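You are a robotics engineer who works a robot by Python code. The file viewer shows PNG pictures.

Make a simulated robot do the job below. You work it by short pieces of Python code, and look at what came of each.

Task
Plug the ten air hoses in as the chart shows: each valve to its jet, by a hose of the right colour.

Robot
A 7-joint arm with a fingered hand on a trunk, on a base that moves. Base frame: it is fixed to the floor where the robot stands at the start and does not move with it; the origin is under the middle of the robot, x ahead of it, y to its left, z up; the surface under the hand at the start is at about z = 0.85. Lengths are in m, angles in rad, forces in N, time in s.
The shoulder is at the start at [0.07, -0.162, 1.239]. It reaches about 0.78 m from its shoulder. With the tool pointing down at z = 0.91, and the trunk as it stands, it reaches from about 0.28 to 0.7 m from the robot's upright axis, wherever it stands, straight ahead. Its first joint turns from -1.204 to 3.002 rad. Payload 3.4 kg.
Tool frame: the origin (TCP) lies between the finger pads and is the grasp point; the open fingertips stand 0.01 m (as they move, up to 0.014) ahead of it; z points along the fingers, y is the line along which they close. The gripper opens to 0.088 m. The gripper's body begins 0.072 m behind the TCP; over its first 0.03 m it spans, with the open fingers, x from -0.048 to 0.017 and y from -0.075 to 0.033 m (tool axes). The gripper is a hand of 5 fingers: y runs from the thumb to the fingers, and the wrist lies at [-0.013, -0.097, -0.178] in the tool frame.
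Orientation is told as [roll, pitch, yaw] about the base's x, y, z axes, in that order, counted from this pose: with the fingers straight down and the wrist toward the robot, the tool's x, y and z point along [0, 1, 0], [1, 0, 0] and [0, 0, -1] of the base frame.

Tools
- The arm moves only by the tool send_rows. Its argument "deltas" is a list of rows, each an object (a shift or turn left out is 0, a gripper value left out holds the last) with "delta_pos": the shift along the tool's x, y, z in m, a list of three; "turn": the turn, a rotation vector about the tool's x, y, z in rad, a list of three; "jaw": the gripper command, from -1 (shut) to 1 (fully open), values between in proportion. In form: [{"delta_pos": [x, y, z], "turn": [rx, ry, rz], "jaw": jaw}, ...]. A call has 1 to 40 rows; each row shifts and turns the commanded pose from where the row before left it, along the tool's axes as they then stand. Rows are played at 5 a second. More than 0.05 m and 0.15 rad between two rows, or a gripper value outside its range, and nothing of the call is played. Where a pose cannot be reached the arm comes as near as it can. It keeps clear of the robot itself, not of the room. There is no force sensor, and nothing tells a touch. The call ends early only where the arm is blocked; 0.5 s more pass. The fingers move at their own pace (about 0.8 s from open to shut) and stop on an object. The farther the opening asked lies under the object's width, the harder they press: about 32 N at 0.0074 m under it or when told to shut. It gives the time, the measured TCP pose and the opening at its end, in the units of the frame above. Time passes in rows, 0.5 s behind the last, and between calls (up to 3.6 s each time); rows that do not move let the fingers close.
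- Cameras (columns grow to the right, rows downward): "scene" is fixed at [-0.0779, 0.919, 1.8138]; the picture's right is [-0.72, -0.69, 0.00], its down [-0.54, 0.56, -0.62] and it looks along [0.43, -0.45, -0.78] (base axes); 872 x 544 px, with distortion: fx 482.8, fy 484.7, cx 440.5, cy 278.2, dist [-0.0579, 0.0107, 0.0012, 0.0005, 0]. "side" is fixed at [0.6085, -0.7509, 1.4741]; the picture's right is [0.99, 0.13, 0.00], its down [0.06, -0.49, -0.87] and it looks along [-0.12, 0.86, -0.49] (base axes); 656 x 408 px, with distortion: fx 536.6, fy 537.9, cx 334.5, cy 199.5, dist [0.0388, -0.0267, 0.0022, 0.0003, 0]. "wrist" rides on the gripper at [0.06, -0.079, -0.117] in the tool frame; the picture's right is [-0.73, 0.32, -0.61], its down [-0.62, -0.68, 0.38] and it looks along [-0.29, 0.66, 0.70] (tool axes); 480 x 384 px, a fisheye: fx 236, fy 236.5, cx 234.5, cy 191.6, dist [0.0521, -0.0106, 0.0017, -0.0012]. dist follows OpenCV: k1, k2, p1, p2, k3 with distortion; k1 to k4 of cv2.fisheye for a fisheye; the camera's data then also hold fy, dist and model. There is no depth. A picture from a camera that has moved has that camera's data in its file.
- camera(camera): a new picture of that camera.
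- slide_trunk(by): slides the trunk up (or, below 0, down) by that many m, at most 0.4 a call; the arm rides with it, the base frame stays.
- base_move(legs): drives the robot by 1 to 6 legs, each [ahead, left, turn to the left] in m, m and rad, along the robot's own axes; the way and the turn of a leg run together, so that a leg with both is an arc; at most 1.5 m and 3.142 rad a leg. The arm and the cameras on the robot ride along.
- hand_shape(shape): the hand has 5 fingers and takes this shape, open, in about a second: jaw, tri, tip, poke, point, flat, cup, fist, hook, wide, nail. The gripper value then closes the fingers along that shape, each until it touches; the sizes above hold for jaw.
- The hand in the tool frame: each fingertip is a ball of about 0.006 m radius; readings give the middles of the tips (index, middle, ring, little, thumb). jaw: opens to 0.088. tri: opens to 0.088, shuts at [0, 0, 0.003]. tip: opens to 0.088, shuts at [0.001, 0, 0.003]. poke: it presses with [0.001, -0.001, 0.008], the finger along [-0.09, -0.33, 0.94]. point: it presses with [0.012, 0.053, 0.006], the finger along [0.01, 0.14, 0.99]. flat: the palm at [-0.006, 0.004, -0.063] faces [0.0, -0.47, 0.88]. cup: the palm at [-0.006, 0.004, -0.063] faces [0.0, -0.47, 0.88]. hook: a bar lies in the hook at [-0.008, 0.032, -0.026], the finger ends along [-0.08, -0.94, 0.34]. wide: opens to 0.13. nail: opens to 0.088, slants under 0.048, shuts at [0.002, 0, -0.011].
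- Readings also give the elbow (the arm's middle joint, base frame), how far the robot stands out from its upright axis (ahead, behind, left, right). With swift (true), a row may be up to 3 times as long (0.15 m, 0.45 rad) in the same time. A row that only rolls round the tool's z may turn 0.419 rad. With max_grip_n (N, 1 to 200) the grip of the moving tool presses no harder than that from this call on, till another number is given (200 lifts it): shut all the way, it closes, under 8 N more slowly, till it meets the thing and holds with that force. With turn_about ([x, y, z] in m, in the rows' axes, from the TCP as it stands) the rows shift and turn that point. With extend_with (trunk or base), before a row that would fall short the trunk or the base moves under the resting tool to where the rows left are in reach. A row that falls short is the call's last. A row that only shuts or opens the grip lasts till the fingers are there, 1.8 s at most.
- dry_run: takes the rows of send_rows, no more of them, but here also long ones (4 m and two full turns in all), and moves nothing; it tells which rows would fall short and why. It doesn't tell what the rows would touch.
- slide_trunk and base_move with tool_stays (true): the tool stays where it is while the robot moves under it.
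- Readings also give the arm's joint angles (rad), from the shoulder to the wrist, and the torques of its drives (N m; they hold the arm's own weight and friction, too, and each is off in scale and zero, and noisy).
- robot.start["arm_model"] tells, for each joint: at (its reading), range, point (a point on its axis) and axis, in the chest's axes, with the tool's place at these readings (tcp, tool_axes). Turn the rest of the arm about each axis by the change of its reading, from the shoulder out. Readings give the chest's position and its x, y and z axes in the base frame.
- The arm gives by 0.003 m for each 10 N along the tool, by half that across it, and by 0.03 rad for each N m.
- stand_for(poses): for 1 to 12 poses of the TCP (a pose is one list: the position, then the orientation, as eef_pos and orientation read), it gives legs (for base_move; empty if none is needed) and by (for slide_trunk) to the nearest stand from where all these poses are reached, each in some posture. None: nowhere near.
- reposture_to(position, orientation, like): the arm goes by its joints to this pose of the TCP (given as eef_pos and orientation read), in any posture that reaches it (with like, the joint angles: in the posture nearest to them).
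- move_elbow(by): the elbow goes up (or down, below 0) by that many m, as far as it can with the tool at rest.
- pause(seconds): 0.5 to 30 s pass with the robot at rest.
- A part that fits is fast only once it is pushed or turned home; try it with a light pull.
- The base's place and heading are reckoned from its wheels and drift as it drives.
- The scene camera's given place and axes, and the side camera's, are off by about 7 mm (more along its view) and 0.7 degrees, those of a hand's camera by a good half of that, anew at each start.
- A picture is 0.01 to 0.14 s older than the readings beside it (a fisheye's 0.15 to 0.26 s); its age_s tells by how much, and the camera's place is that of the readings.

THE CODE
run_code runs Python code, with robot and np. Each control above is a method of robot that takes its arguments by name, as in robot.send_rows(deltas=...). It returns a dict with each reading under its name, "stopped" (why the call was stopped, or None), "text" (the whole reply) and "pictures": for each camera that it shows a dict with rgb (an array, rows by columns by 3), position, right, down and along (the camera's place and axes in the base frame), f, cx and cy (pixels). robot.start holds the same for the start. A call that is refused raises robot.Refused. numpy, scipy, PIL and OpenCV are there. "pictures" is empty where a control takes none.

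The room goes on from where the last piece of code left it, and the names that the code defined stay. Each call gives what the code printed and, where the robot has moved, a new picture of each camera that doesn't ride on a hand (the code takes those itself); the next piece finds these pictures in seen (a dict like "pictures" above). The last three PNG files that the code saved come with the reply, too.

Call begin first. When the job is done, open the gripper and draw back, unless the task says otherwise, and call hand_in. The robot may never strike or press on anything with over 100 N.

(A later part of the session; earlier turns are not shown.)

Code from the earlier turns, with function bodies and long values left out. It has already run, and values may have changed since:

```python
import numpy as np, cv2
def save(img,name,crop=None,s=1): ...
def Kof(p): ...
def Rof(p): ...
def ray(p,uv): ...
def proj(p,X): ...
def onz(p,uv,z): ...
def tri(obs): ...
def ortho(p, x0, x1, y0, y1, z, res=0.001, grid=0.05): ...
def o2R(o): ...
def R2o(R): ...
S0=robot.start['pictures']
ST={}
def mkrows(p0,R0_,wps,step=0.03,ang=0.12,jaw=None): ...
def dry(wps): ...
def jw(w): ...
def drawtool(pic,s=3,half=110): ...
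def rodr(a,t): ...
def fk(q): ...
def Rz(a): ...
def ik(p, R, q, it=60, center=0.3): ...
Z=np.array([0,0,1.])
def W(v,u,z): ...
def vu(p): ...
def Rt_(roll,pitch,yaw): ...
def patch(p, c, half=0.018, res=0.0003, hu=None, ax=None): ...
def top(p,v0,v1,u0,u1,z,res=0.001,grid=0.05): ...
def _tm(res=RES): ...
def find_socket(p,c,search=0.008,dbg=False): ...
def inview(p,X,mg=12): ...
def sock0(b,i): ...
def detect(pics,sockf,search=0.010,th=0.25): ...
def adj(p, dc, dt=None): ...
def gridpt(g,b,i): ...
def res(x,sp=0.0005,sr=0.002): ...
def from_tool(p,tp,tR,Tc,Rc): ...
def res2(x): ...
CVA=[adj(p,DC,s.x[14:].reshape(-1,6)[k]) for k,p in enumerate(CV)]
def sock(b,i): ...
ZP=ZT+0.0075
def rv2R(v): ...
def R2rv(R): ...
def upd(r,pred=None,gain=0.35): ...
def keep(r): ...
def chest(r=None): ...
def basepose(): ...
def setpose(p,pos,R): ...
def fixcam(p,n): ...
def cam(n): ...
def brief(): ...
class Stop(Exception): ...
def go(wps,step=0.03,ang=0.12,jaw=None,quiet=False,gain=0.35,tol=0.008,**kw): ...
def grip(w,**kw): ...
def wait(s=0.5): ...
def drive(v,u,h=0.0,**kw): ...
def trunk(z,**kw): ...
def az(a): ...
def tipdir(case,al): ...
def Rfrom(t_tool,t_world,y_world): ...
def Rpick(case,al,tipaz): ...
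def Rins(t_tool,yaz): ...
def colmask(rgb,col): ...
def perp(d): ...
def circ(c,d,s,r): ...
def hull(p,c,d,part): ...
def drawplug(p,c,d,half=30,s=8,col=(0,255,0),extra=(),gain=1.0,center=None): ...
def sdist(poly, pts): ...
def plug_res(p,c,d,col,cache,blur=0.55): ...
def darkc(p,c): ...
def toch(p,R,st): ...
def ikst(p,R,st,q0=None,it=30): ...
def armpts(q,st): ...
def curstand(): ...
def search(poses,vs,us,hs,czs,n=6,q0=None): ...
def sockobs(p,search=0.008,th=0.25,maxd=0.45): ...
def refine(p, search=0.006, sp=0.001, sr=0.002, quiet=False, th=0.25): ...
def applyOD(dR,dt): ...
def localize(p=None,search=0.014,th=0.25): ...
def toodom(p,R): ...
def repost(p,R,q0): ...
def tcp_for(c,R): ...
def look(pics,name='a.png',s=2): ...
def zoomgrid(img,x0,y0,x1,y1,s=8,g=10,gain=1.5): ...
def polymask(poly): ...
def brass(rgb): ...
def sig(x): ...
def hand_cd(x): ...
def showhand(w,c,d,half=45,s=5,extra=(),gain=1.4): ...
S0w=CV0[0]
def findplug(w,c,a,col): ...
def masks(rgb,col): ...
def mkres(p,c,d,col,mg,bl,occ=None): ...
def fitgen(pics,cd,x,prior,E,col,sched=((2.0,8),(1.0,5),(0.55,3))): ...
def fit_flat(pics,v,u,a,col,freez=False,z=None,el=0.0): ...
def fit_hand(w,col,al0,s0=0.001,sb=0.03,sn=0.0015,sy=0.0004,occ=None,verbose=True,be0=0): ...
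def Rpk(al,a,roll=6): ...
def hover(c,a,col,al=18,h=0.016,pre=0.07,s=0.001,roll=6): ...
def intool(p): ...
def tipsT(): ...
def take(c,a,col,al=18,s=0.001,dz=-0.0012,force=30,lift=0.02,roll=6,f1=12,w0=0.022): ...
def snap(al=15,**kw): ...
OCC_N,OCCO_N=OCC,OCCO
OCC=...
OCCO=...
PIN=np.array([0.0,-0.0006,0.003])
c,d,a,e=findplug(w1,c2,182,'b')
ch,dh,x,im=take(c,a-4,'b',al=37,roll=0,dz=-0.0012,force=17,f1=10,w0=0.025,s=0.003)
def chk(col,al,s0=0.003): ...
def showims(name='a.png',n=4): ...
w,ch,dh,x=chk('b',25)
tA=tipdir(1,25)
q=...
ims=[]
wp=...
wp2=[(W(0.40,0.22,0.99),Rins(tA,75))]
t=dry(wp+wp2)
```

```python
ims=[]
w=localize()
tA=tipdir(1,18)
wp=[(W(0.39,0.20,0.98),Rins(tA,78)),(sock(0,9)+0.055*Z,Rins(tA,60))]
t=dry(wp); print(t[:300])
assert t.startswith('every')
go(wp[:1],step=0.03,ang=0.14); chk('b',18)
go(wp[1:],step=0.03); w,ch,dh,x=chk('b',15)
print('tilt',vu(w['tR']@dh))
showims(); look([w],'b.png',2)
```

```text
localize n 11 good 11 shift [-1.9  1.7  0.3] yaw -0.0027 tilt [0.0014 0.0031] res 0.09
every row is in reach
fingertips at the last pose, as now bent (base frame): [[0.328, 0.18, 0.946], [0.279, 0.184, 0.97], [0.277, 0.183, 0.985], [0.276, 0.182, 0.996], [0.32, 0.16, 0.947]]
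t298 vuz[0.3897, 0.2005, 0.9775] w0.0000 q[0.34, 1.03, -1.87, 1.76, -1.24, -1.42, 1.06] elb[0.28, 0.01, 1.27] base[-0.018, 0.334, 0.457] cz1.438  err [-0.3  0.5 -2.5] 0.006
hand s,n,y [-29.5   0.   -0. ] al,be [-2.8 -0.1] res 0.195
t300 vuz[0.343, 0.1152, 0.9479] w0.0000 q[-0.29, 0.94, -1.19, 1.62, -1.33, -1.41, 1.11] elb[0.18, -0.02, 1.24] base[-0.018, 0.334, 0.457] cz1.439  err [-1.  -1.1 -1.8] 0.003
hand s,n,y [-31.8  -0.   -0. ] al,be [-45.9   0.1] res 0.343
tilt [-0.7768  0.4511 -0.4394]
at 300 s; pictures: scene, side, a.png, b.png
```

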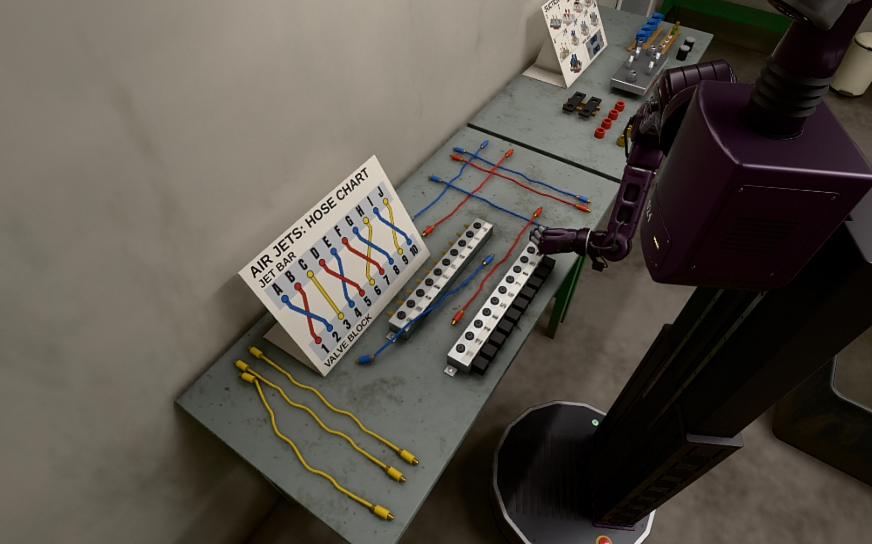

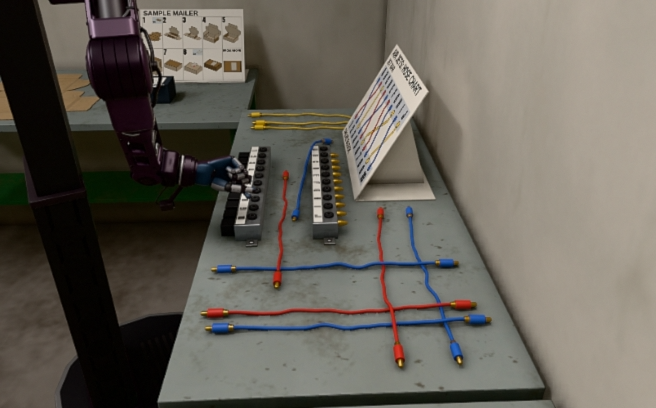

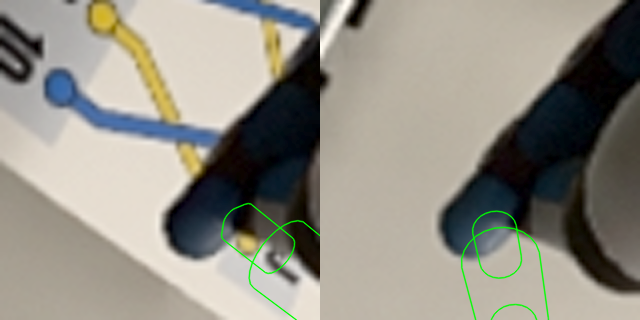

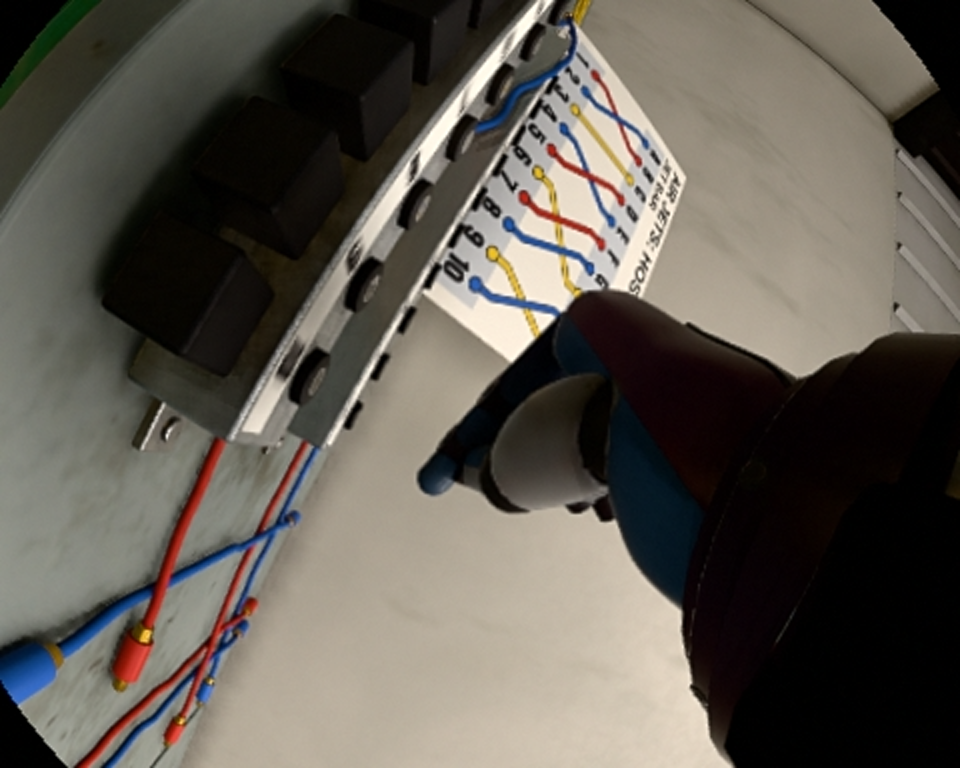

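```python
def setshape(n):
    global PIN,OCC,OCCO
    keep(robot.hand_shape(shape=n))
    if n=='nail': PIN=np.array([0.002,0.0,-0.0110]); OCC,OCCO=OCC_N,OCCO_N
    else: PIN=np.array([0.0,-0.0006,0.003]); OCC,OCCO=OCC_T,OCCO_T
OCC_T,OCCO_T=OCC,OCCO
go([(W(0.36,0.12,1.05),Rins(tipdir(1,40),50))])
setshape('nail'); grip(0.026)
sc=cam('scene'); sd=cam('side')
c,d,a,e=fit_flat([sc,sd],0.42,0.19,255,'b'); print(vu(c),a,e)
save(top(sc,0.2,0.7,-0.1,0.75,ZP,0.0007),'a.png')
o=search([(W(0.42,0.19,0.85),Rpk(12,255,0)),(W(0.42,0.19,0.95),Rpk(12,255,0)),(W(0.40,0.16,0.96),Rpk(12,200,0))],[-0.03,0.05,0.1],[-0.1,0.0,0.1,0.2,0.3],[0.6,0.9,1.2,1.5],[1.36,1.44],q0=np.array([0.6,1.0,-1.7,1.3,-0.2,0.6,1.2]))
```

```text
t302 vuz[0.359, 0.1182, 1.0518] w0.0000 q[-0.63, 1.32, -0.71, 2.29, -0.84, -1.29, 1.03] elb[0.21, -0.07, 1.35] base[-0.018, 0.334, 0.457] cz1.441  err [-1.  -1.8  1.8] 0.001
[0.4323 0.1789 0.8578] 262.9309611064719 0.15906308996782192
0.68 [0.1  0.3  0.9  1.44] [[0.4, 1.0, -1.8, 1.3, -0.9, 0.7, 0.8], [0.5, 1.4, -1.8, 1.7, -1.2, 0.7, 1.1], [-0.0, 1.5, -1.6, 1.7, 0.4, 0.4, 0.2]] [[0.51, 0.15, 1.28], [0.53, 0.1, 1.36], [0.51, 0.07, 1.39]]
0.66 [0.1  0.2  1.2  1.44] [[0.3, 1.1, -1.7, 1.3, -0.6, 0.6, 0.8], [0.4, 1.4, -1.7, 1.8, -0.9, 0.5, 1.1], [-0.3, 1.5, -1.4, 1.8, 1.1, 0.5, -0.3]] [[0.53, 0.16, 1.28], [0.56, 0.13, 1.37], [0.55, 0.09, 1.38]]
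0.65 [0.05 0.2  1.2  1.44] [[0.3, 1.1, -1.7, 1.1, -0.5, 0.8, 0.7], [0.4, 1.4, -1.7, 1.6, -0.8, 0.7, 0.9], [-0.1, 1.5, -1.6, 1.7, 0.8, 0.6, 0.0]] [[0.48, 0.17, 1.28], [0.51, 0.13, 1.37], [0.51, 0.09, 1.39]]
0.64 [0.05 0.1  1.5  1.44] [[0.2, 1.1, -1.6, 1.0, -0.3, 0.8, 0.6], [0.2, 1.4, -1.6, 1.5, -0.4, 0.6, 0.7], [-0.2, 1.5, -1.5, 1.7, 1.2, 0.7, -0.1]] [[0.48, 0.17, 1.28], [0.52, 0.15, 1.38], [0.52, 0.13, 1.39]]
0.63 [0.1  0.1  1.5  1.44] [[0.2, 1.1, -1.6, 1.2, -0.3, 0.6, 0.7], [0.3, 1.4, -1.6, 1.7, -0.5, 0.5, 0.9], [-0.3, 1.4, -1.4, 1.9, 1.4, 0.6, -0.4]] [[0.53, 0.17, 1.28], [0.57, 0.15, 1.37], [0.56, 0.12, 1.38]]
0.61 [0.1  0.2  0.9  1.44] [[0.6, 0.9, -1.9, 1.3, -1.0, 0.7, 1.0], [0.8, 1.2, -1.8, 1.7, -1.2, 0.8, 1.4], [0.1, 1.4, -1.4, 1.9, -0.3, 0.2, 1.0]] [[0.52, 0.11, 1.26], [0.54, 0.06, 1.33], [0.51, -0.02, 1.37]]
at 305 s; pictures: scene, side, a.png
```

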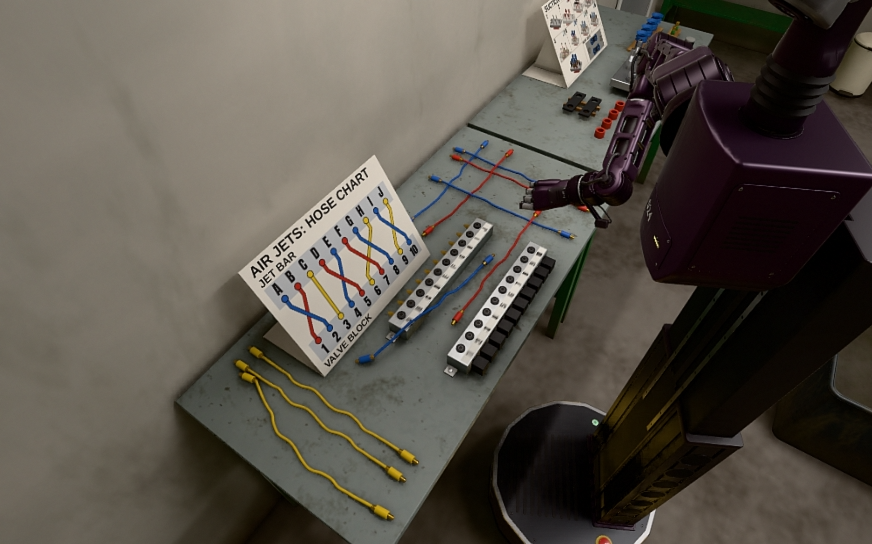

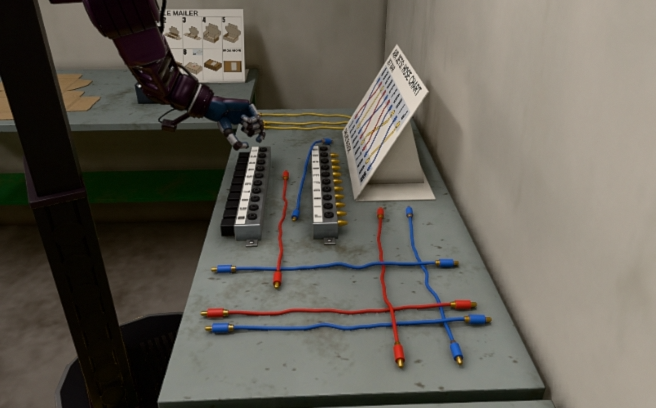

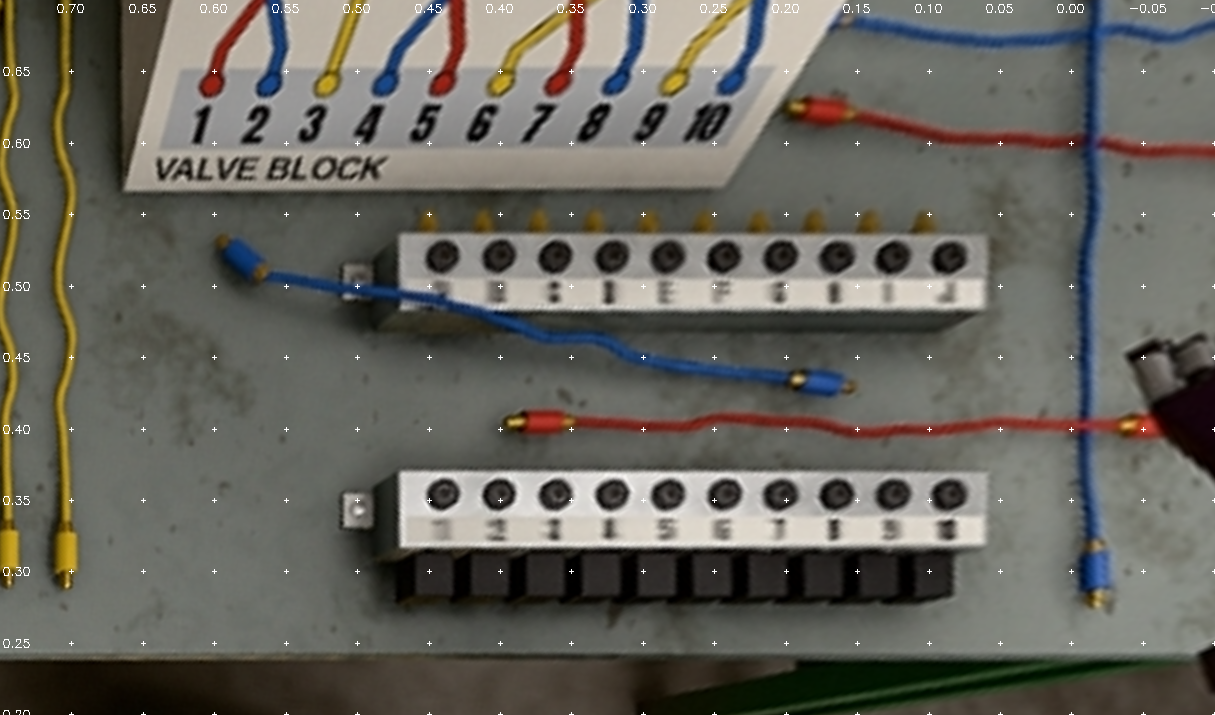

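```python
c,d,a,e=fit_flat([sc],0.52,0.58,52,'b'); print(vu(c),a,e)
q0=np.array([0.3,0.7,-0.8,1.3,0.0,-0.5,1.3])
o=search([(c,Rpk(15,a,0)),(W(0.44,0.60,1.25),Rpk(15,100,0)),(W(0.43,0.55,1.25),Rins(tipdir(1,15),60))],[-0.08,0.0],[0.5,0.6],[-0.2,0.1,0.4],[1.36,1.44],q0=q0)
o=search([(W(0.43,0.55,1.25),Rins(tipdir(1,15),60)),(W(0.43,0.35,1.05),Rins(tipdir(1,15),60)),(sock(0,9)+0.02*Z,Rins(tipdir(1,15),55))],[-0.18,-0.1],[0.2,0.3,0.4],[-0.3,0,0.3],[1.25,1.33,1.42],q0=q0)
o=search([(W(0.73,-0.01,0.85),Rpk(15,0,0)),(W(0.6,-0.01,1.1),Rpk(15,45,0))],[0.05,0.12,0.18],[0.1,0.25,0.4],[-0.6,-0.3,0,0.3],[1.25,1.33,1.42],q0=q0)
save(np.hstack([top(S0w if 0 else CVA[0],0.55,0.8,-0.3,0.25,ZP,0.0006),top(fixcam(S0['scene'],'scene'),0.55,0.8,-0.3,0.25,ZP,0.0006)]),'a.png')
```

```text
[0.5201 0.58   0.8578] 49.70111492224065 0.10123882085102524
-0.35 [0.   0.5  0.1  1.44] [[0.7, -0.4, -0.7, 0.0, -0.8, -0.7, 2.2]] [[0.27, 0.49, 1.24]]
-0.39 [-0.08  0.5   0.4   1.44] [[0.6, -0.0, -0.3, 0.3, -0.7, -0.7, 2.0]] [[0.23, 0.48, 1.21]]
-0.43 [ 0.    0.6  -0.2   1.44] [[0.7, -0.4, -0.7, 0.0, -0.8, -0.5, 2.1]] [[0.25, 0.53, 1.24]]
-0.45 [0.   0.5  0.4  1.36] [[0.2, -0.0, -0.3, 1.3, -0.6, -1.2, 1.6], [1.8, 0.9, -1.6, 2.3, 1.1, -1.4, 1.8]] [[0.21, 0.44, 1.07], [0.41, 0.27, 1.41]]
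-0.54 [0.   0.5  0.1  1.36] [[0.4, -0.1, -0.7, 1.0, -0.5, -1.2, 1.8], [2.0, 0.4, -1.9, 2.1, 1.2, -1.1, 1.9], [2.5, -0.4, -2.4, 2.4, 0.8, -1.4, 1.7]] [[0.23, 0.42, 1.09], [0.36, 0.27, 1.48], [0.25, 0.5, 1.57]]
-0.64 [ 0.    0.5  -0.2   1.36] [[0.7, -0.4, -1.2, 0.5, -0.2, -1.0, 1.9]] [[0.24, 0.44, 1.15]]
0.19 [-0.18  0.4   0.    1.42] [[0.9, -0.1, -1.2, 1.4, -0.4, -1.2, -0.2], [0.6, 0.3, -1.1, 1.4, -0.8, -0.7, 0.2], [0.3, 0.6, -1.0, 1.0, -1.7, -0.6, 1.3]] [[0.14, 0.31, 1.25], [0.06, 0.17, 1.17], [-0.02, 0.09, 1.17]]
0.19 [-0.1   0.4   0.3   1.42] [[0.4, -0.2, -0.6, 1.9, -0.8, -1.2, -0.8], [-0.1, 0.3, -0.3, 1.8, -0.9, -0.6, -0.2], [-0.4, 0.6, -0.3, 1.3, -2.0, -0.7, 1.3]] [[0.12, 0.38, 1.15], [0.03, 0.19, 1.12], [-0.01, 0.08, 1.17]]
0.14 [-0.18  0.4   0.3   1.42] [[0.7, 0.1, -0.8, 1.7, -0.5, -1.3, -0.5], [0.2, 0.5, -0.6, 1.6, -0.8, -0.7, -0.0], [-0.1, 0.7, -0.4, 1.1, -1.9, -0.6, 1.4]] [[0.14, 0.33, 1.2], [0.04, 0.17, 1.15], [-0.02, 0.09, 1.17]]
0.13 [-0.18  0.3   0.3   1.42] [[0.9, -0.1, -1.0, 1.2, -0.5, -1.3, -0.2], [0.4, 0.3, -0.8, 1.4, -0.9, -0.9, 0.1], [-0.0, 0.6, -0.7, 1.2, -1.5, -0.7, 0.9]] [[0.16, 0.3, 1.26], [0.09, 0.14, 1.15], [-0.01, 0.02, 1.15]]
0.12 [-0.1   0.4   0.    1.42] [[0.5, -0.3, -0.9, 1.7, -0.7, -1.3, -0.6], [0.2, 0.3, -0.8, 1.7, -0.9, -0.7, -0.2], [-0.1, 0.6, -0.7, 1.3, -1.9, -0.6, 1.2]] [[0.13, 0.35, 1.18], [0.04, 0.17, 1.13], [-0.03, 0.08, 1.16]]
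0.08 [-0.1   0.3   0.3   1.42] [[0.6, -0.3, -0.8, 1.5, -0.9, -1.3, -0.5], [0.1, 0.2, -0.6, 1.7, -1.0, -0.8, -0.1], [-0.3, 0.5, -0.4, 1.4, -1.7, -0.7, 0.9]] [[0.15, 0.33, 1.19], [0.07, 0.14, 1.12], [-0.01, 0.02, 1.15]]
0.26 [0.18 0.4  0.   1.33] [[0.6, 0.4, -0.3, 0.8, -0.2, -1.1, 1.8], [-0.6, 1.4, 0.5, 2.1, 0.8, -1.2, 1.4]] [[0.43, 0.12, 1.1], [0.24, -0.06, 1.27]]
0.17 [0.12 0.4  0.3  1.33] [[0.6, 0.6, -0.2, 0.5, -0.1, -0.9, 1.8], [-0.8, 1.0, 0.9, 2.0, 0.8, -1.2, 1.2]] [[0.45, 0.15, 1.14], [0.23, -0.02, 1.23]]
0.14 [0.12 0.4  0.   1.25] [[0.8, 0.4, -0.4, 0.7, -0.1, -1.2, 1.7], [0.8, 1.5, -0.7, 1.9, 1.0, -1.3, 1.3]] [[0.42, 0.12, 1.08], [0.24, -0.06, 1.23]]
0.13 [ 0.18  0.4  -0.3   1.25] [[0.8, 0.2, -0.5, 0.8, -0.2, -1.3, 1.7], [1.5, 1.2, -1.4, 2.0, 1.0, -1.3, 1.4]] [[0.41, 0.12, 1.05], [0.25, -0.08, 1.24]]
0.12 [0.12 0.4  0.3  1.25] [[0.5, 0.9, -0.4, 1.0, 0.2, -1.3, 1.9], [0.4, 2.2, -0.9, 2.0, 1.2, -0.5, 1.7]] [[0.42, 0.09, 1.08], [0.27, 0.0, 1.41]]
0.12 [0.18 0.4  0.3  1.33] [[0.2, 0.7, -0.1, 1.0, 0.0, -1.2, 1.9], [-0.9, 0.9, 1.1, 2.1, 0.8, -1.3, 1.1]] [[0.42, 0.1, 1.11], [0.24, -0.01, 1.21]]
at 305 s; pictures: a.png
```

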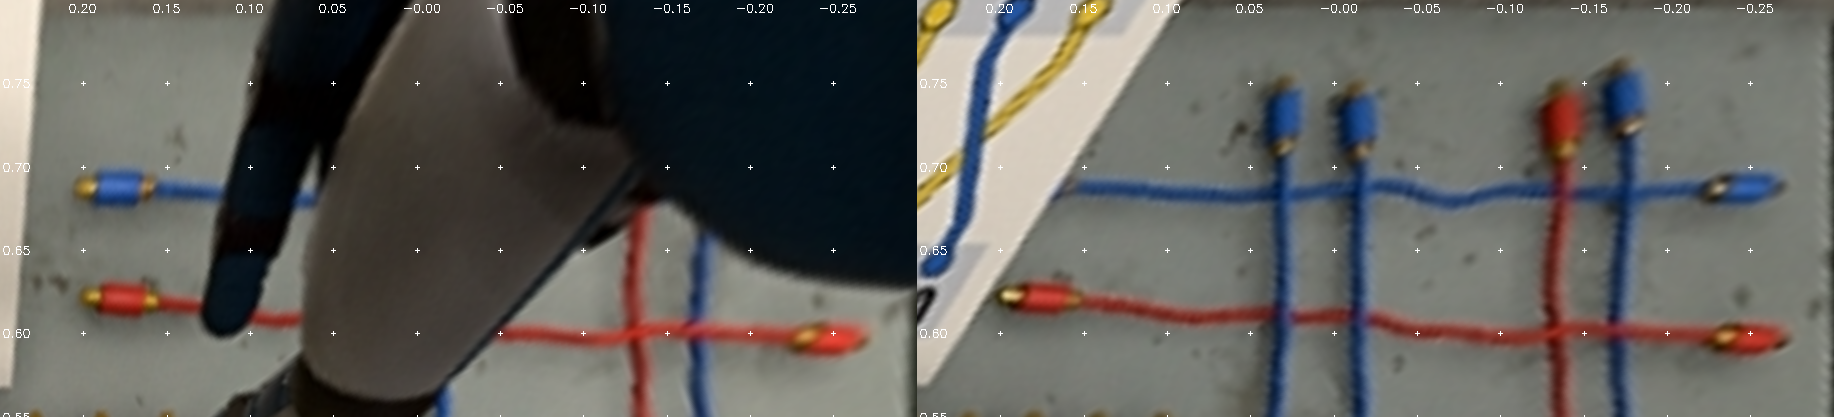

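```python
o=search([(c,Rpk(15,a,0)),(W(0.47,0.60,1.0),Rpk(15,80,0))],[-0.05,0.02,0.08],[0.5,0.6],[0.1,0.4,0.7],[1.3,1.36,1.44],q0=q0,n=3)
sc_,st,qs=o[0]
go([(W(0.40,0.20,1.10),Rpk(30,110,0))]) if dry([(W(0.40,0.20,1.10),Rpk(30,110,0))]).startswith('every') else print('no')
```

```text
0.34 [-0.05  0.6   0.7   1.44] [[0.1, 0.4, -0.2, 1.1, -0.3, -0.9, 1.9], [-0.2, 0.8, -0.2, 1.9, 0.1, -1.1, 1.6]] [[0.22, 0.47, 1.16], [0.23, 0.34, 1.23]]
0.28 [-0.05  0.6   0.4   1.44] [[0.4, 0.2, -0.4, 0.8, -0.4, -0.8, 1.8], [0.2, 0.6, -0.6, 1.8, 0.1, -1.1, 1.4]] [[0.22, 0.48, 1.16], [0.21, 0.35, 1.19]]
0.26 [0.08 0.6  0.7  1.44] [[-0.3, 0.2, -0.1, 1.5, -0.5, -1.0, 1.9], [-0.6, 0.4, -0.0, 2.2, -0.2, -1.1, 1.3]] [[0.23, 0.44, 1.14], [0.21, 0.35, 1.18]]
t308 vuz[0.4011, 0.199, 1.0996] w0.0248 q[0.23, 1.72, -1.21, 2.14, -1.02, -0.19, 3.0] elb[0.26, -0.06, 1.46] base[-0.018, 0.334, 0.457] cz1.436  err [ 1.1 -1.  -0.4] 0.006
at 308 s; pictures: scene, side
```

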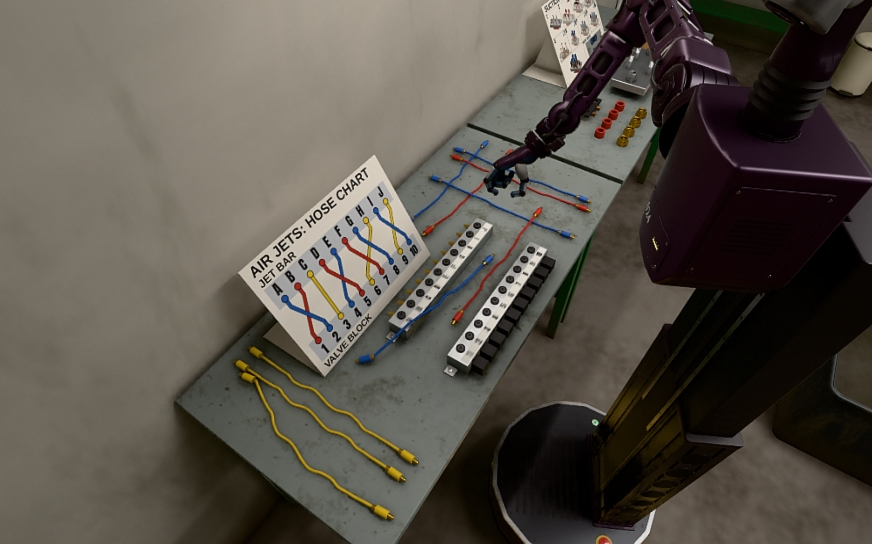

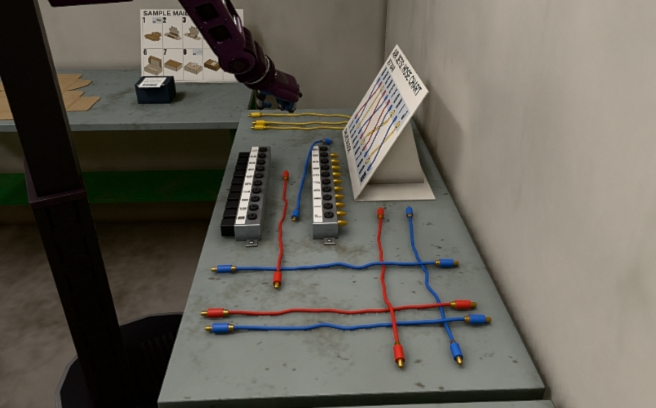

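```python
drive(-0.04,0.59,0.6)
repost(W(0.47,0.54,1.0),Rpk(15,65,0),[-0.1,0.8,-0.3,1.9,0.1,-1.1,1.6])
w=localize()
c,d,a,e=findplug(w,c,a,'b'); print(vu(c),a,e)
c2,a2,e,w1=hover(c,a+5,'b',al=15,roll=0,h=0.016,s=0.005,pre=0.05)
save(np.hstack([drawplug(w,c,d,50,5),drawplug(w1,c2,az(a2),50,5)]),'a.png')
```

```text
drive t310 vuz[0.392, 0.5215, 1.1008] w0.0248 q[0.23, 1.72, -1.2, 2.15, -1.02, -0.19, 3.0] elb[0.29, 0.24, 1.46] base[-0.039, 0.587, 0.608] cz1.436 
like [-0.18  0.84 -0.33  1.96  0.02 -1.25  1.79] 0.16
repost t313 vuz[0.4709, 0.5387, 1.0004] w0.0251 q[-0.17, 0.86, -0.35, 1.97, 0.02, -1.26, 1.81] elb[0.23, 0.31, 1.22] base[-0.039, 0.587, 0.608] cz1.435 
localize n 2 good 2 shift [1.  1.9 0. ] yaw 0.0074 tilt [0. 0.] res 0.03
[0.5189 0.5824 0.8578] 44.668405527943094 0.1629195293377637
t315 vuz[0.5147, 0.5813, 0.8619] w0.0251 q[0.17, 0.43, -0.46, 1.14, -0.26, -1.03, 1.99] elb[0.24, 0.44, 1.16] base[-0.039, 0.584, 0.617] cz1.435  err [-1.5  2.1 -0.8] 0.005
plug [0.5184 0.5824 0.8578] 50.2 res 0.153 moved [-0.5  0.  -0. ]
at 315 s; pictures: scene, side, a.png
```

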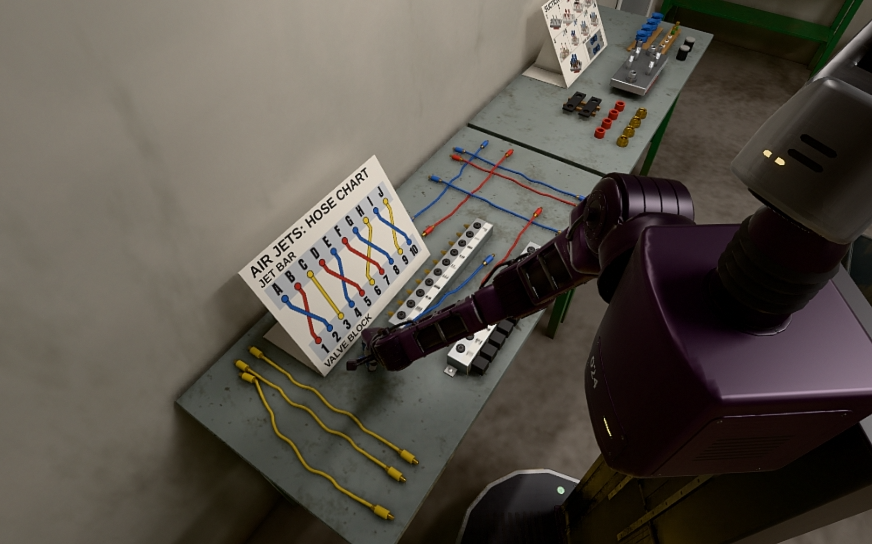

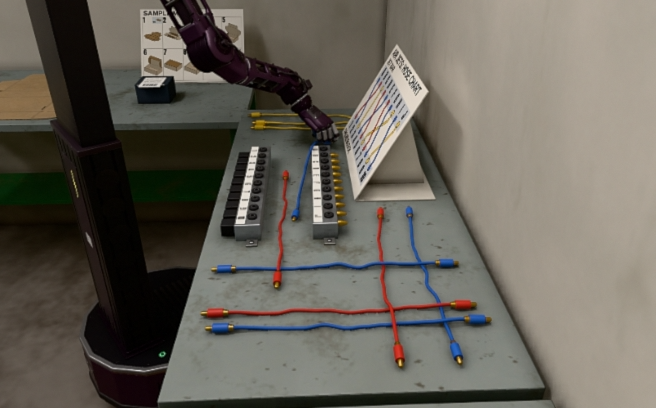

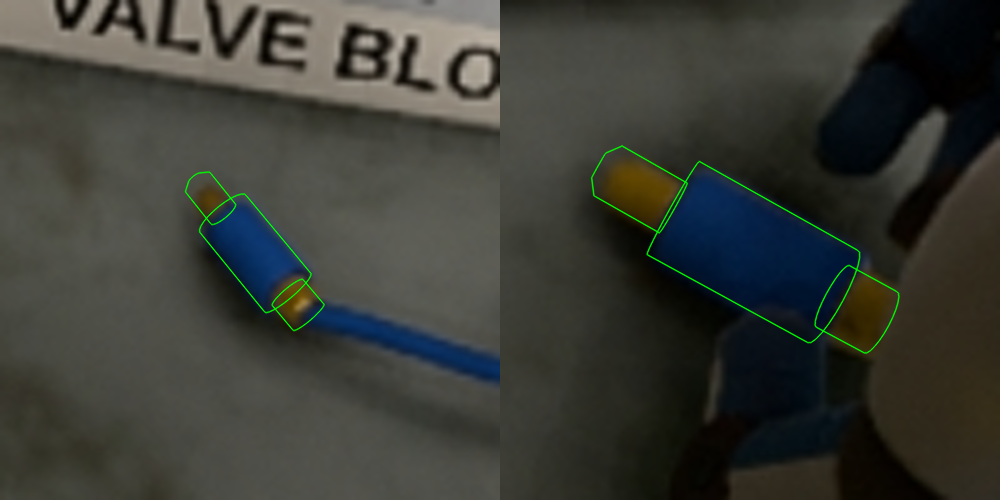

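```python
ch,dh,x,im=take(c2,a2+2,'b',al=15,roll=0,dz=-0.0015,force=14,f1=6,w0=0.025,s=0.004)
ims=[im]
wp=[(W(0.48,0.59,0.95),Rpk(15,70,0)),(W(0.45,0.58,1.08),Rpk(30,110,0))]
t=dry(wp); print(t[:200])
if t.startswith('every') and abs(x[1])<0.003: go(wp); chk('b',15,0.004)
showims()
```

```text
t317 vuz[0.5151, 0.5808, 0.8451] w0.0251 q[0.19, 0.42, -0.48, 1.05, -0.28, -0.93, 1.99] elb[0.24, 0.45, 1.16] base[-0.039, 0.584, 0.617] cz1.435  err [-1.4  0.8 -0. ] 0.005
[[1.6, 19.8, -10.3], [-6.5, -2.8, -39.2], [1.5, -18.6, -11.9]]
0.012 [[3.8, 7.1, -9.6], [-6.5, -2.8, -39.2], [2.4, -18.0, -12.8]] 0.8449
0.0 [[4.7, -2.5, -11.9], [-7.3, -1.3, -48.6], [3.1, -10.5, -12.0]] 0.8446
t321 vuz[0.5148, 0.581, 0.8651] w0.0000 q[0.15, 0.45, -0.46, 1.18, -0.24, -1.01, 1.95] elb[0.24, 0.43, 1.16] base[-0.039, 0.584, 0.617] cz1.435  err [-1.7  1.  -0. ] 0.004
[[4.1, -1.8, -12.2], [-7.0, -1.9, -49.7], [3.7, -7.5, -12.7]]
hand s,n,y [-4.8 -6.9 -0.1] al,be [-16.1   0. ] res 0.208
every row is in reach
fingertips at the last pose, as now bent (base frame): [[0.345, 0.642, 1.092], [0.358, 0.616, 1.12], [0.363, 0.602, 1.117], [0.368, 0.592, 1.116], [0.339, 0.637, 1.092]]
at 322 s; pictures: scene, side, a.png
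```

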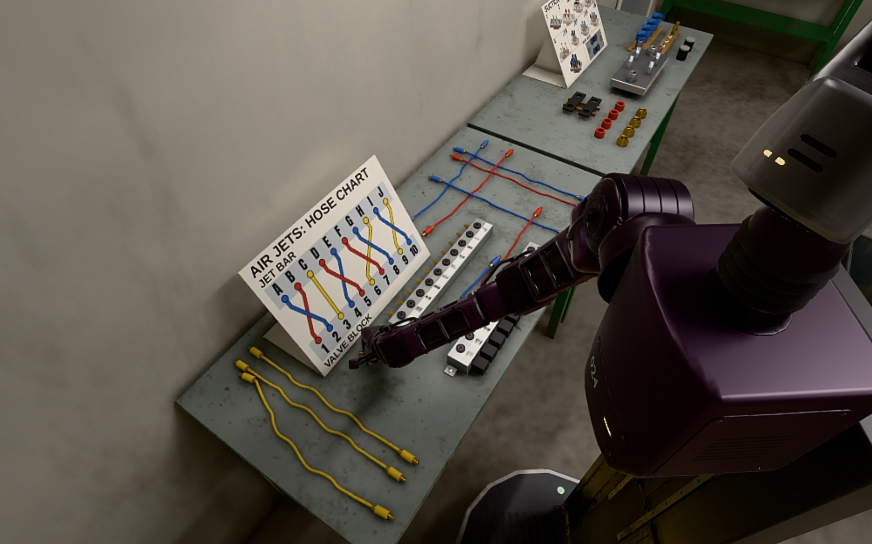

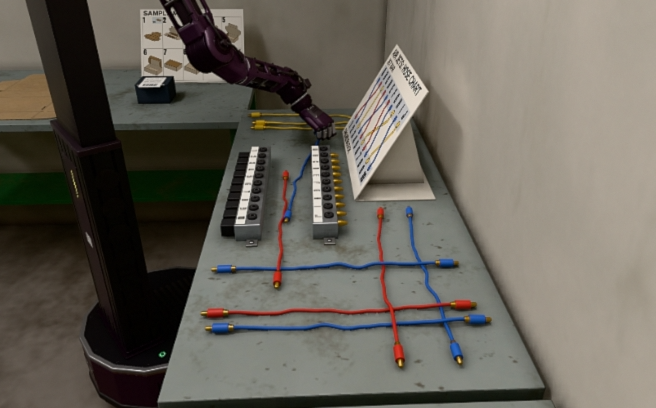

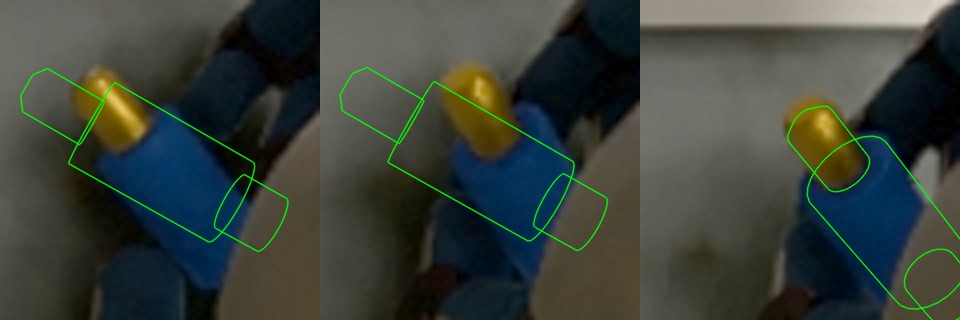

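```python
go([(W(0.48,0.60,0.868),Rpk(12,70,0)),(W(0.445,0.64,0.866),Rpk(10,90,0)),(W(0.445,0.645,0.852),Rpk(10,90,0))],step=0.015)
grip(0.04); go([(W(0.445,0.64,0.90),Rpk(10,90,0)),(W(0.43,0.58,0.96),Rpk(15,90,0))]); grip(0.026)
w=cam('wrist'); sc=cam('scene'); look([w],'a.png',1.5); save(top(sc,0.2,0.7,0.05,0.75,ZP,0.001),'b.png')
```

```text
t324 vuz[0.4466, 0.646, 0.852] w0.0000 q[0.12, 0.54, -0.72, 1.32, -0.2, -0.78, 1.62] elb[0.23, 0.41, 1.17] base[-0.039, 0.584, 0.617] cz1.435  err [1.6 1.  0. ] 0.004
t327 vuz[0.4293, 0.5758, 0.9608] w0.0397 q[-0.15, 0.93, -0.57, 1.91, -0.04, -0.91, 1.7] elb[0.24, 0.3, 1.24] base[-0.039, 0.584, 0.617] cz1.436  err [-0.7 -4.2  0.8] 0.003
at 329 s; pictures: scene, side, a.png, b.png
```

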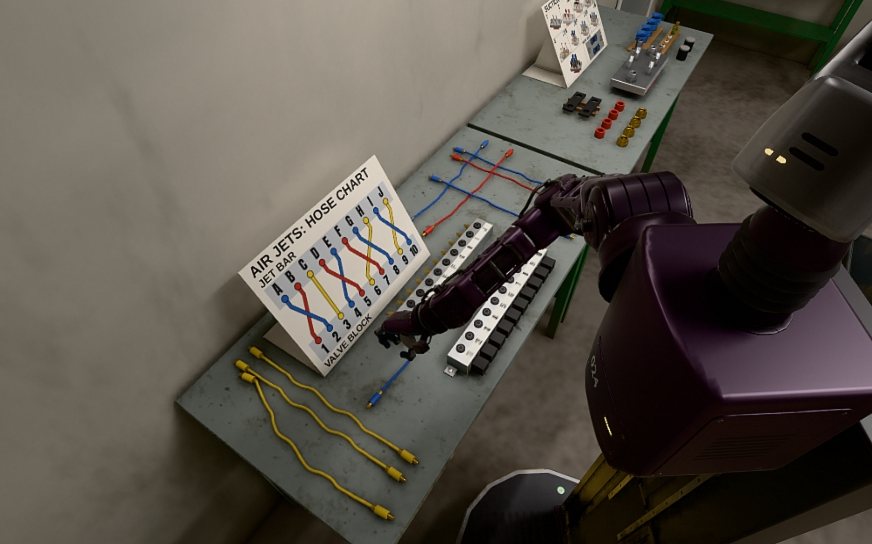

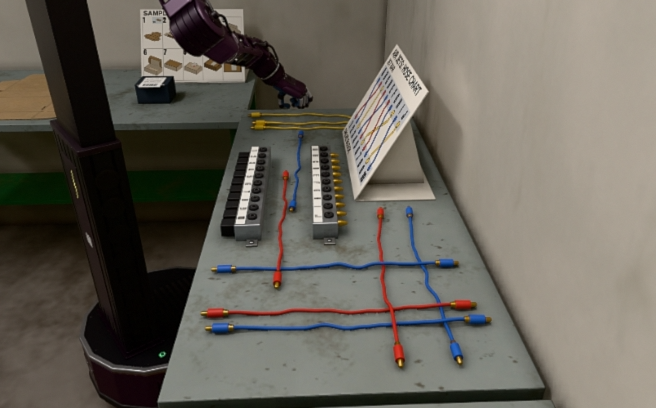

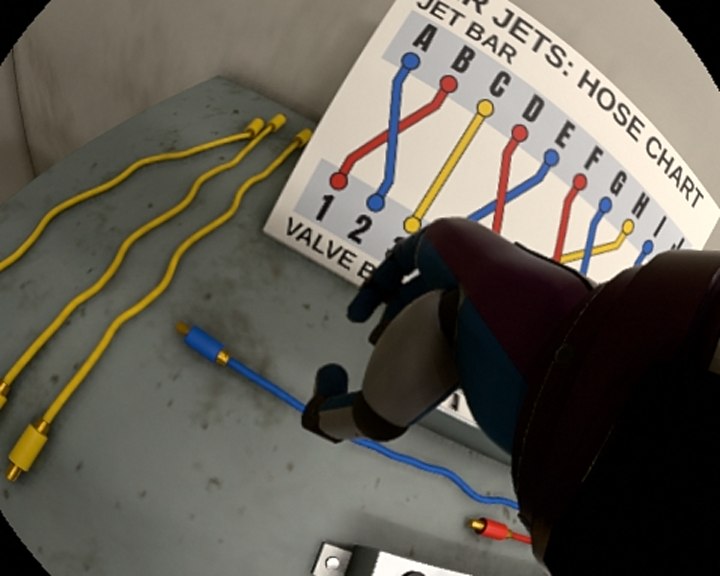

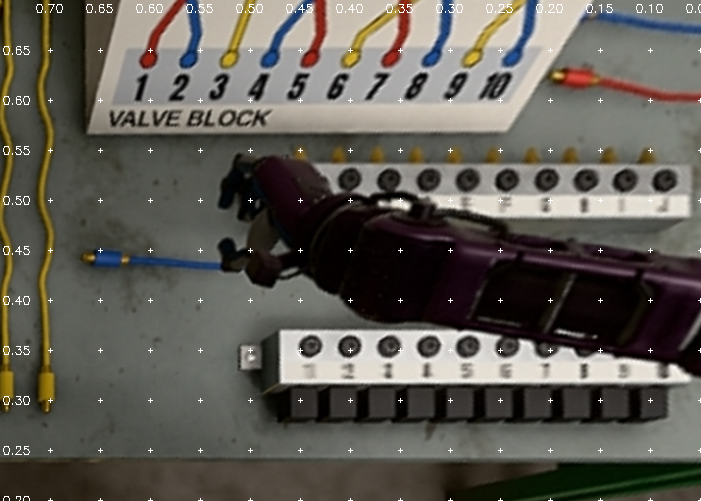

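```python
c,d,a,e=findplug(w,W(0.442,0.643,ZP),88,'b'); print(vu(c),a,e)
c2,a2,e,w1=hover(c,a,'b',al=15,roll=0,h=0.016,s=0.004,pre=0.05)
assert e<0.2 and np.linalg.norm(c2-c)<0.004
ch,dh,x,im=take(c2,a2,'b',al=15,roll=0,dz=-0.002,force=14,f1=6,w0=0.025,s=0.004)
ims=[im]
wp=[(W(0.44,0.60,1.05),Rpk(25,100,0)),(W(0.43,0.56,1.32),Rpk(45,130,0))]
t=dry(wp); print(t[:200])
if t.startswith('every') and abs(x[1])<0.003: 
    go(wp[:1]); chk('b',15,0.004); go(wp[1:]); chk('b',15,0.004)
showims()
```

```text
[0.4395 0.6459 0.8578] 86.04362868143275 0.08566739388239183
t331 vuz[0.4395, 0.6432, 0.8624] w0.0255 q[0.05, 0.55, -0.67, 1.4, -0.24, -0.78, 1.72] elb[0.22, 0.4, 1.16] base[-0.039, 0.584, 0.617] cz1.436  err [ 0.2  0.4 -0.3] 0.005
plug [0.4388 0.6458 0.8578] 84.2 res 0.139 moved [-0.8 -0.  -0. ]
t332 vuz[0.4392, 0.6433, 0.8456] w0.0254 q[0.06, 0.5, -0.65, 1.31, -0.29, -0.74, 1.75] elb[0.22, 0.41, 1.16] base[-0.039, 0.584, 0.617] cz1.436  err [0.8 0.5 1. ] 0.006
[[1.5, 20.0, -10.3], [-7.0, -3.3, -39.7], [2.4, -19.6, -10.2]]
0.0163 [[2.6, 14.8, -9.7], [-7.0, -3.3, -39.7], [2.4, -11.5, -12.5]] 0.8455
0.0118 [[1.6, 11.1, -10.7], [-7.0, -3.2, -47.3], [2.4, -11.5, -12.5]] 0.845
t336 vuz[0.4386, 0.6433, 0.863] w0.0118 q[0.04, 0.53, -0.65, 1.4, -0.25, -0.81, 1.72] elb[0.22, 0.4, 1.16] base[-0.039, 0.584, 0.617] cz1.436  err [ 0.2  0.5 -1.6] 0.006
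[[3.3, 10.9, -10.9], [-6.7, -2.3, -49.5], [2.4, -11.5, -12.5]]
hand s,n,y [3.4 0.  0.1] al,be [13.9 -0.1] res 0.154
every row is in reach
fingertips at the last pose, as now bent (base frame): [[0.34, 0.627, 1.33], [0.358, 0.595, 1.35], [0.367, 0.585, 1.345], [0.374, 0.577, 1.34], [0.326, 0.609, 1.331]]
t338 vuz[0.4392, 0.6005, 1.0513] w0.0113 q[-0.14, 1.19, -0.51, 2.09, 0.22, -0.72, 1.69] elb[0.28, 0.27, 1.31] base[-0.039, 0.584, 0.617] cz1.435  err [-0.8  0.5  1.3] 0.005
hand s,n,y [ 2.3 -0.7  0.1] al,be [9.2 2.8] res 0.158
t342 vuz[0.4316, 0.5622, 1.3191] w0.0096 q[0.11, 2.16, -0.67, 2.06, 0.3, 0.58, 2.23] elb[0.27, 0.28, 1.59] base[-0.039, 0.584, 0.617] cz1.435  err [ 1.6  2.2 -0.9] 0.006
hand s,n,y [ 4.3 -2.9 -0.3] al,be [-5.2  0.1] res 0.128
at 343 s; pictures: scene, side, a.png
```

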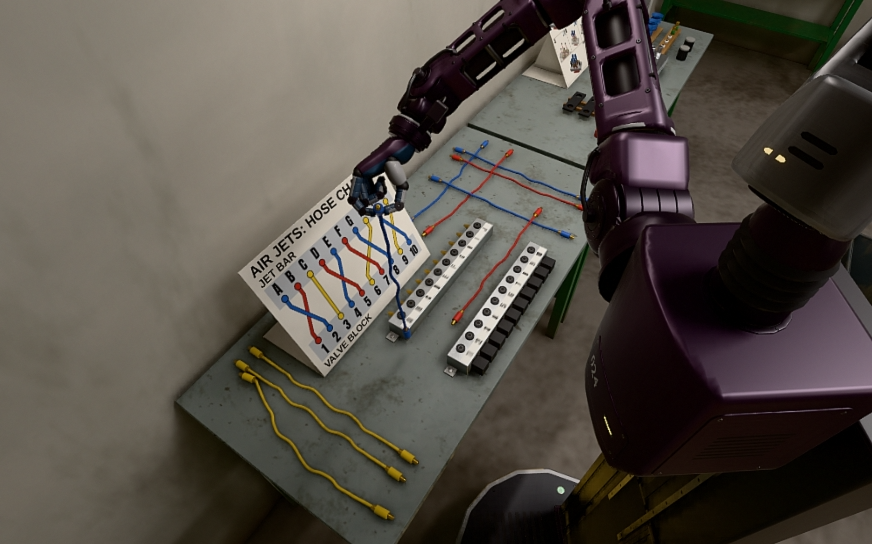

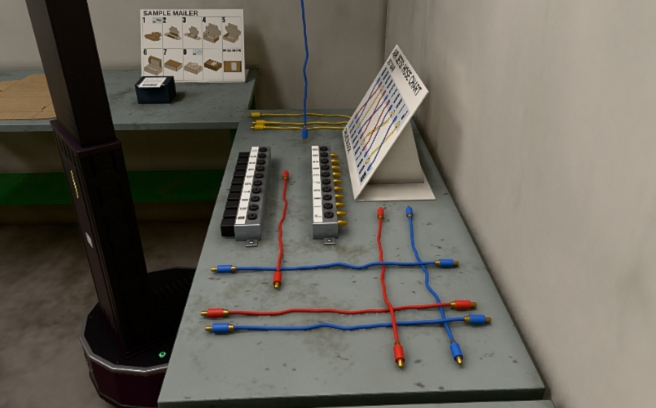

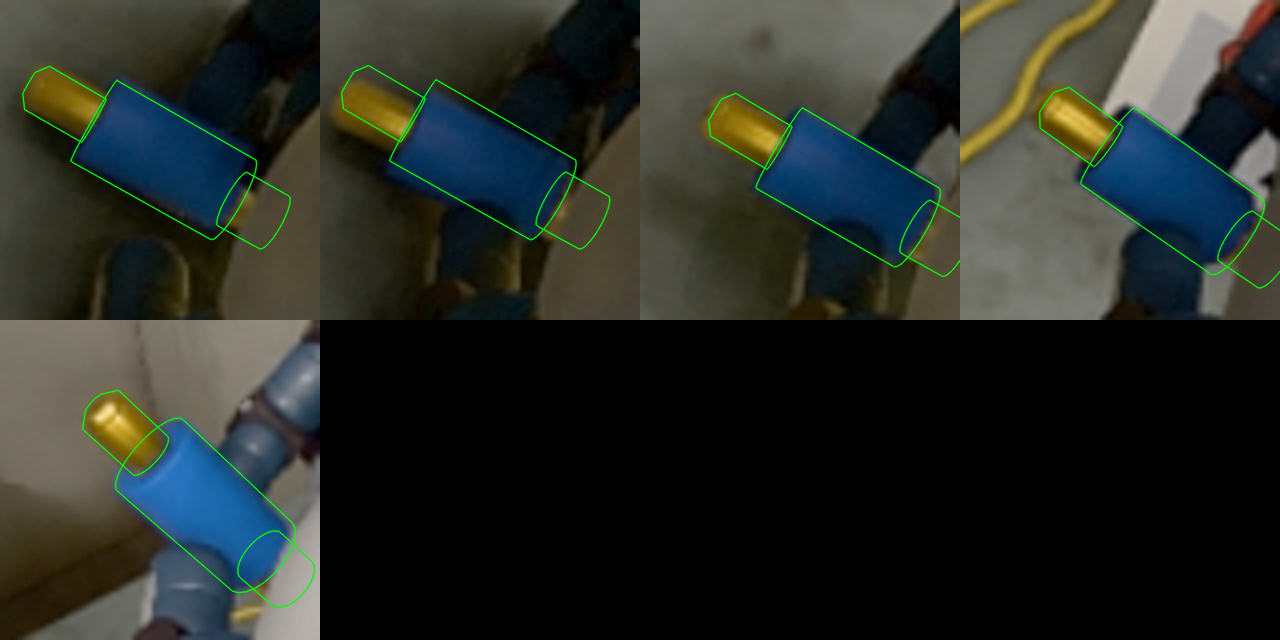

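```python
ims=[]
wp=[(W(0.44,0.585,1.29),Rpk(45,135,0)),(W(0.44,0.53,1.2),Rpk(40,140,0)),(W(0.44,0.47,1.10),Rpk(30,150,0))]
t=dry(wp); print(t[:200])
go(wp); chk('b',-5,0.004)
drive(-0.04,0.42,0.6)
wp=[(W(0.43,0.26,0.97),Rpk(15,160,0))]
t=dry(wp); print(t[:200])
go(wp); chk('b',-5,0.004); print(tipsT())
showims()
```

```text
every row is in reach
fingertips at the last pose, as now bent (base frame): [[0.359, 0.543, 1.112], [0.38, 0.522, 1.14], [0.394, 0.514, 1.138], [0.404, 0.51, 1.137], [0.352, 0.524, 1.113]]
t351 vuz[0.4384, 0.469, 1.0978] w0.0093 q[-0.39, 1.65, -0.43, 1.59, -0.22, 0.71, 1.88] elb[0.31, 0.26, 1.44] base[-0.039, 0.584, 0.617] cz1.435  err [-1.6 -1.  -2.2] 0.004
hand s,n,y [ 4.4 -2.  -0.1] al,be [-12.1  -0.3] res 0.127
drive t354 vuz[0.4323, 0.2999, 1.0988] w0.0093 q[-0.39, 1.65, -0.43, 1.6, -0.23, 0.71, 1.88] elb[0.3, 0.09, 1.43] base[-0.048, 0.427, 0.597] cz1.436 
every row is in reach
fingertips at the last pose, as now bent (base frame): [[0.381, 0.336, 0.981], [0.397, 0.32, 1.016], [0.411, 0.315, 1.018], [0.422, 0.312, 1.021], [0.376, 0.314, 0.983]]
t355 vuz[0.4266, 0.2584, 0.9717] w0.0098 q[-0.22, 1.25, -0.48, 1.32, -0.78, 0.74, 1.74] elb[0.27, 0.09, 1.32] base[-0.048, 0.427, 0.597] cz1.436  err [-3.4 -1.6  1.7] 0.005
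hand s,n,y [ 4.6 -1.8 -0. ] al,be [-19.9   0.5] res 0.205
[[3.3, 10.8, -10.4], [-6.7, -2.3, -49.5], [2.4, -11.1, -11.5]]
at 356 s; pictures: scene, side, a.png
```

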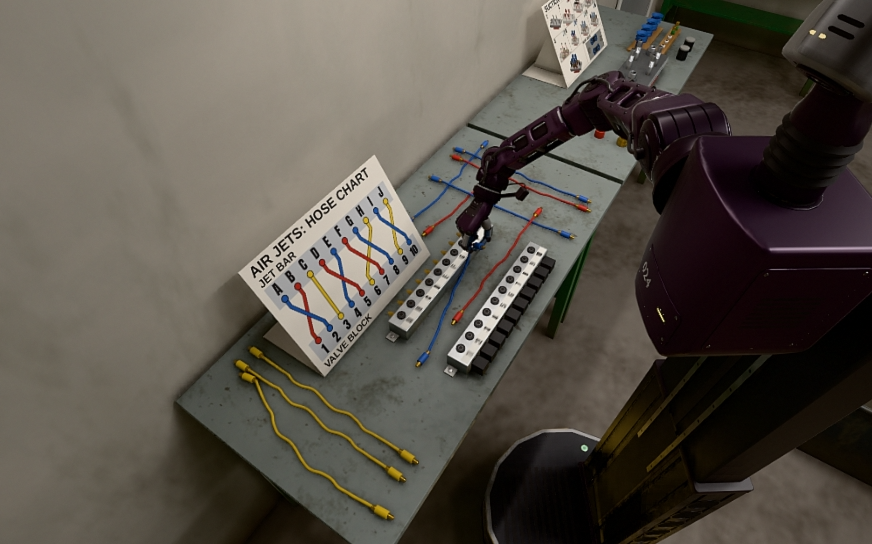

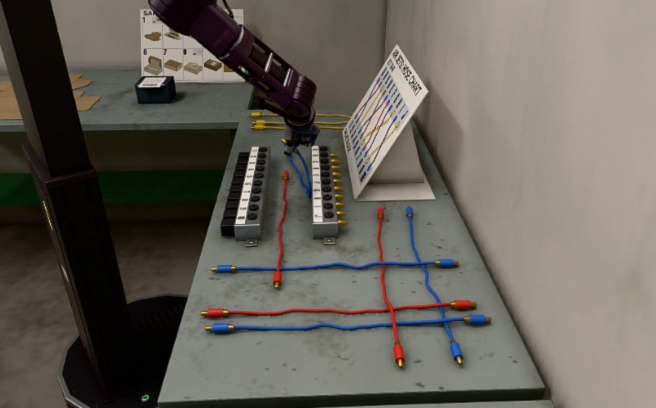

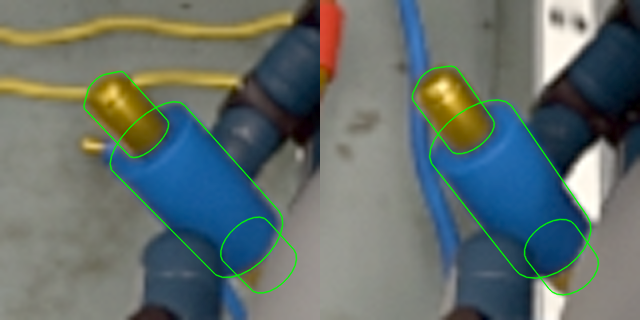

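```python
sd=cam('side'); sc=cam('scene'); w=cam('wrist')
save(np.hstack([zoomgrid(sd['rgb'],260,110,340,220,7,200),zoomgrid(sc['rgb'],410,215,510,325,7,200)]),'a.png'); look([w],'b.png',2)
```

```text
at 356 s; pictures: a.png, b.png
```

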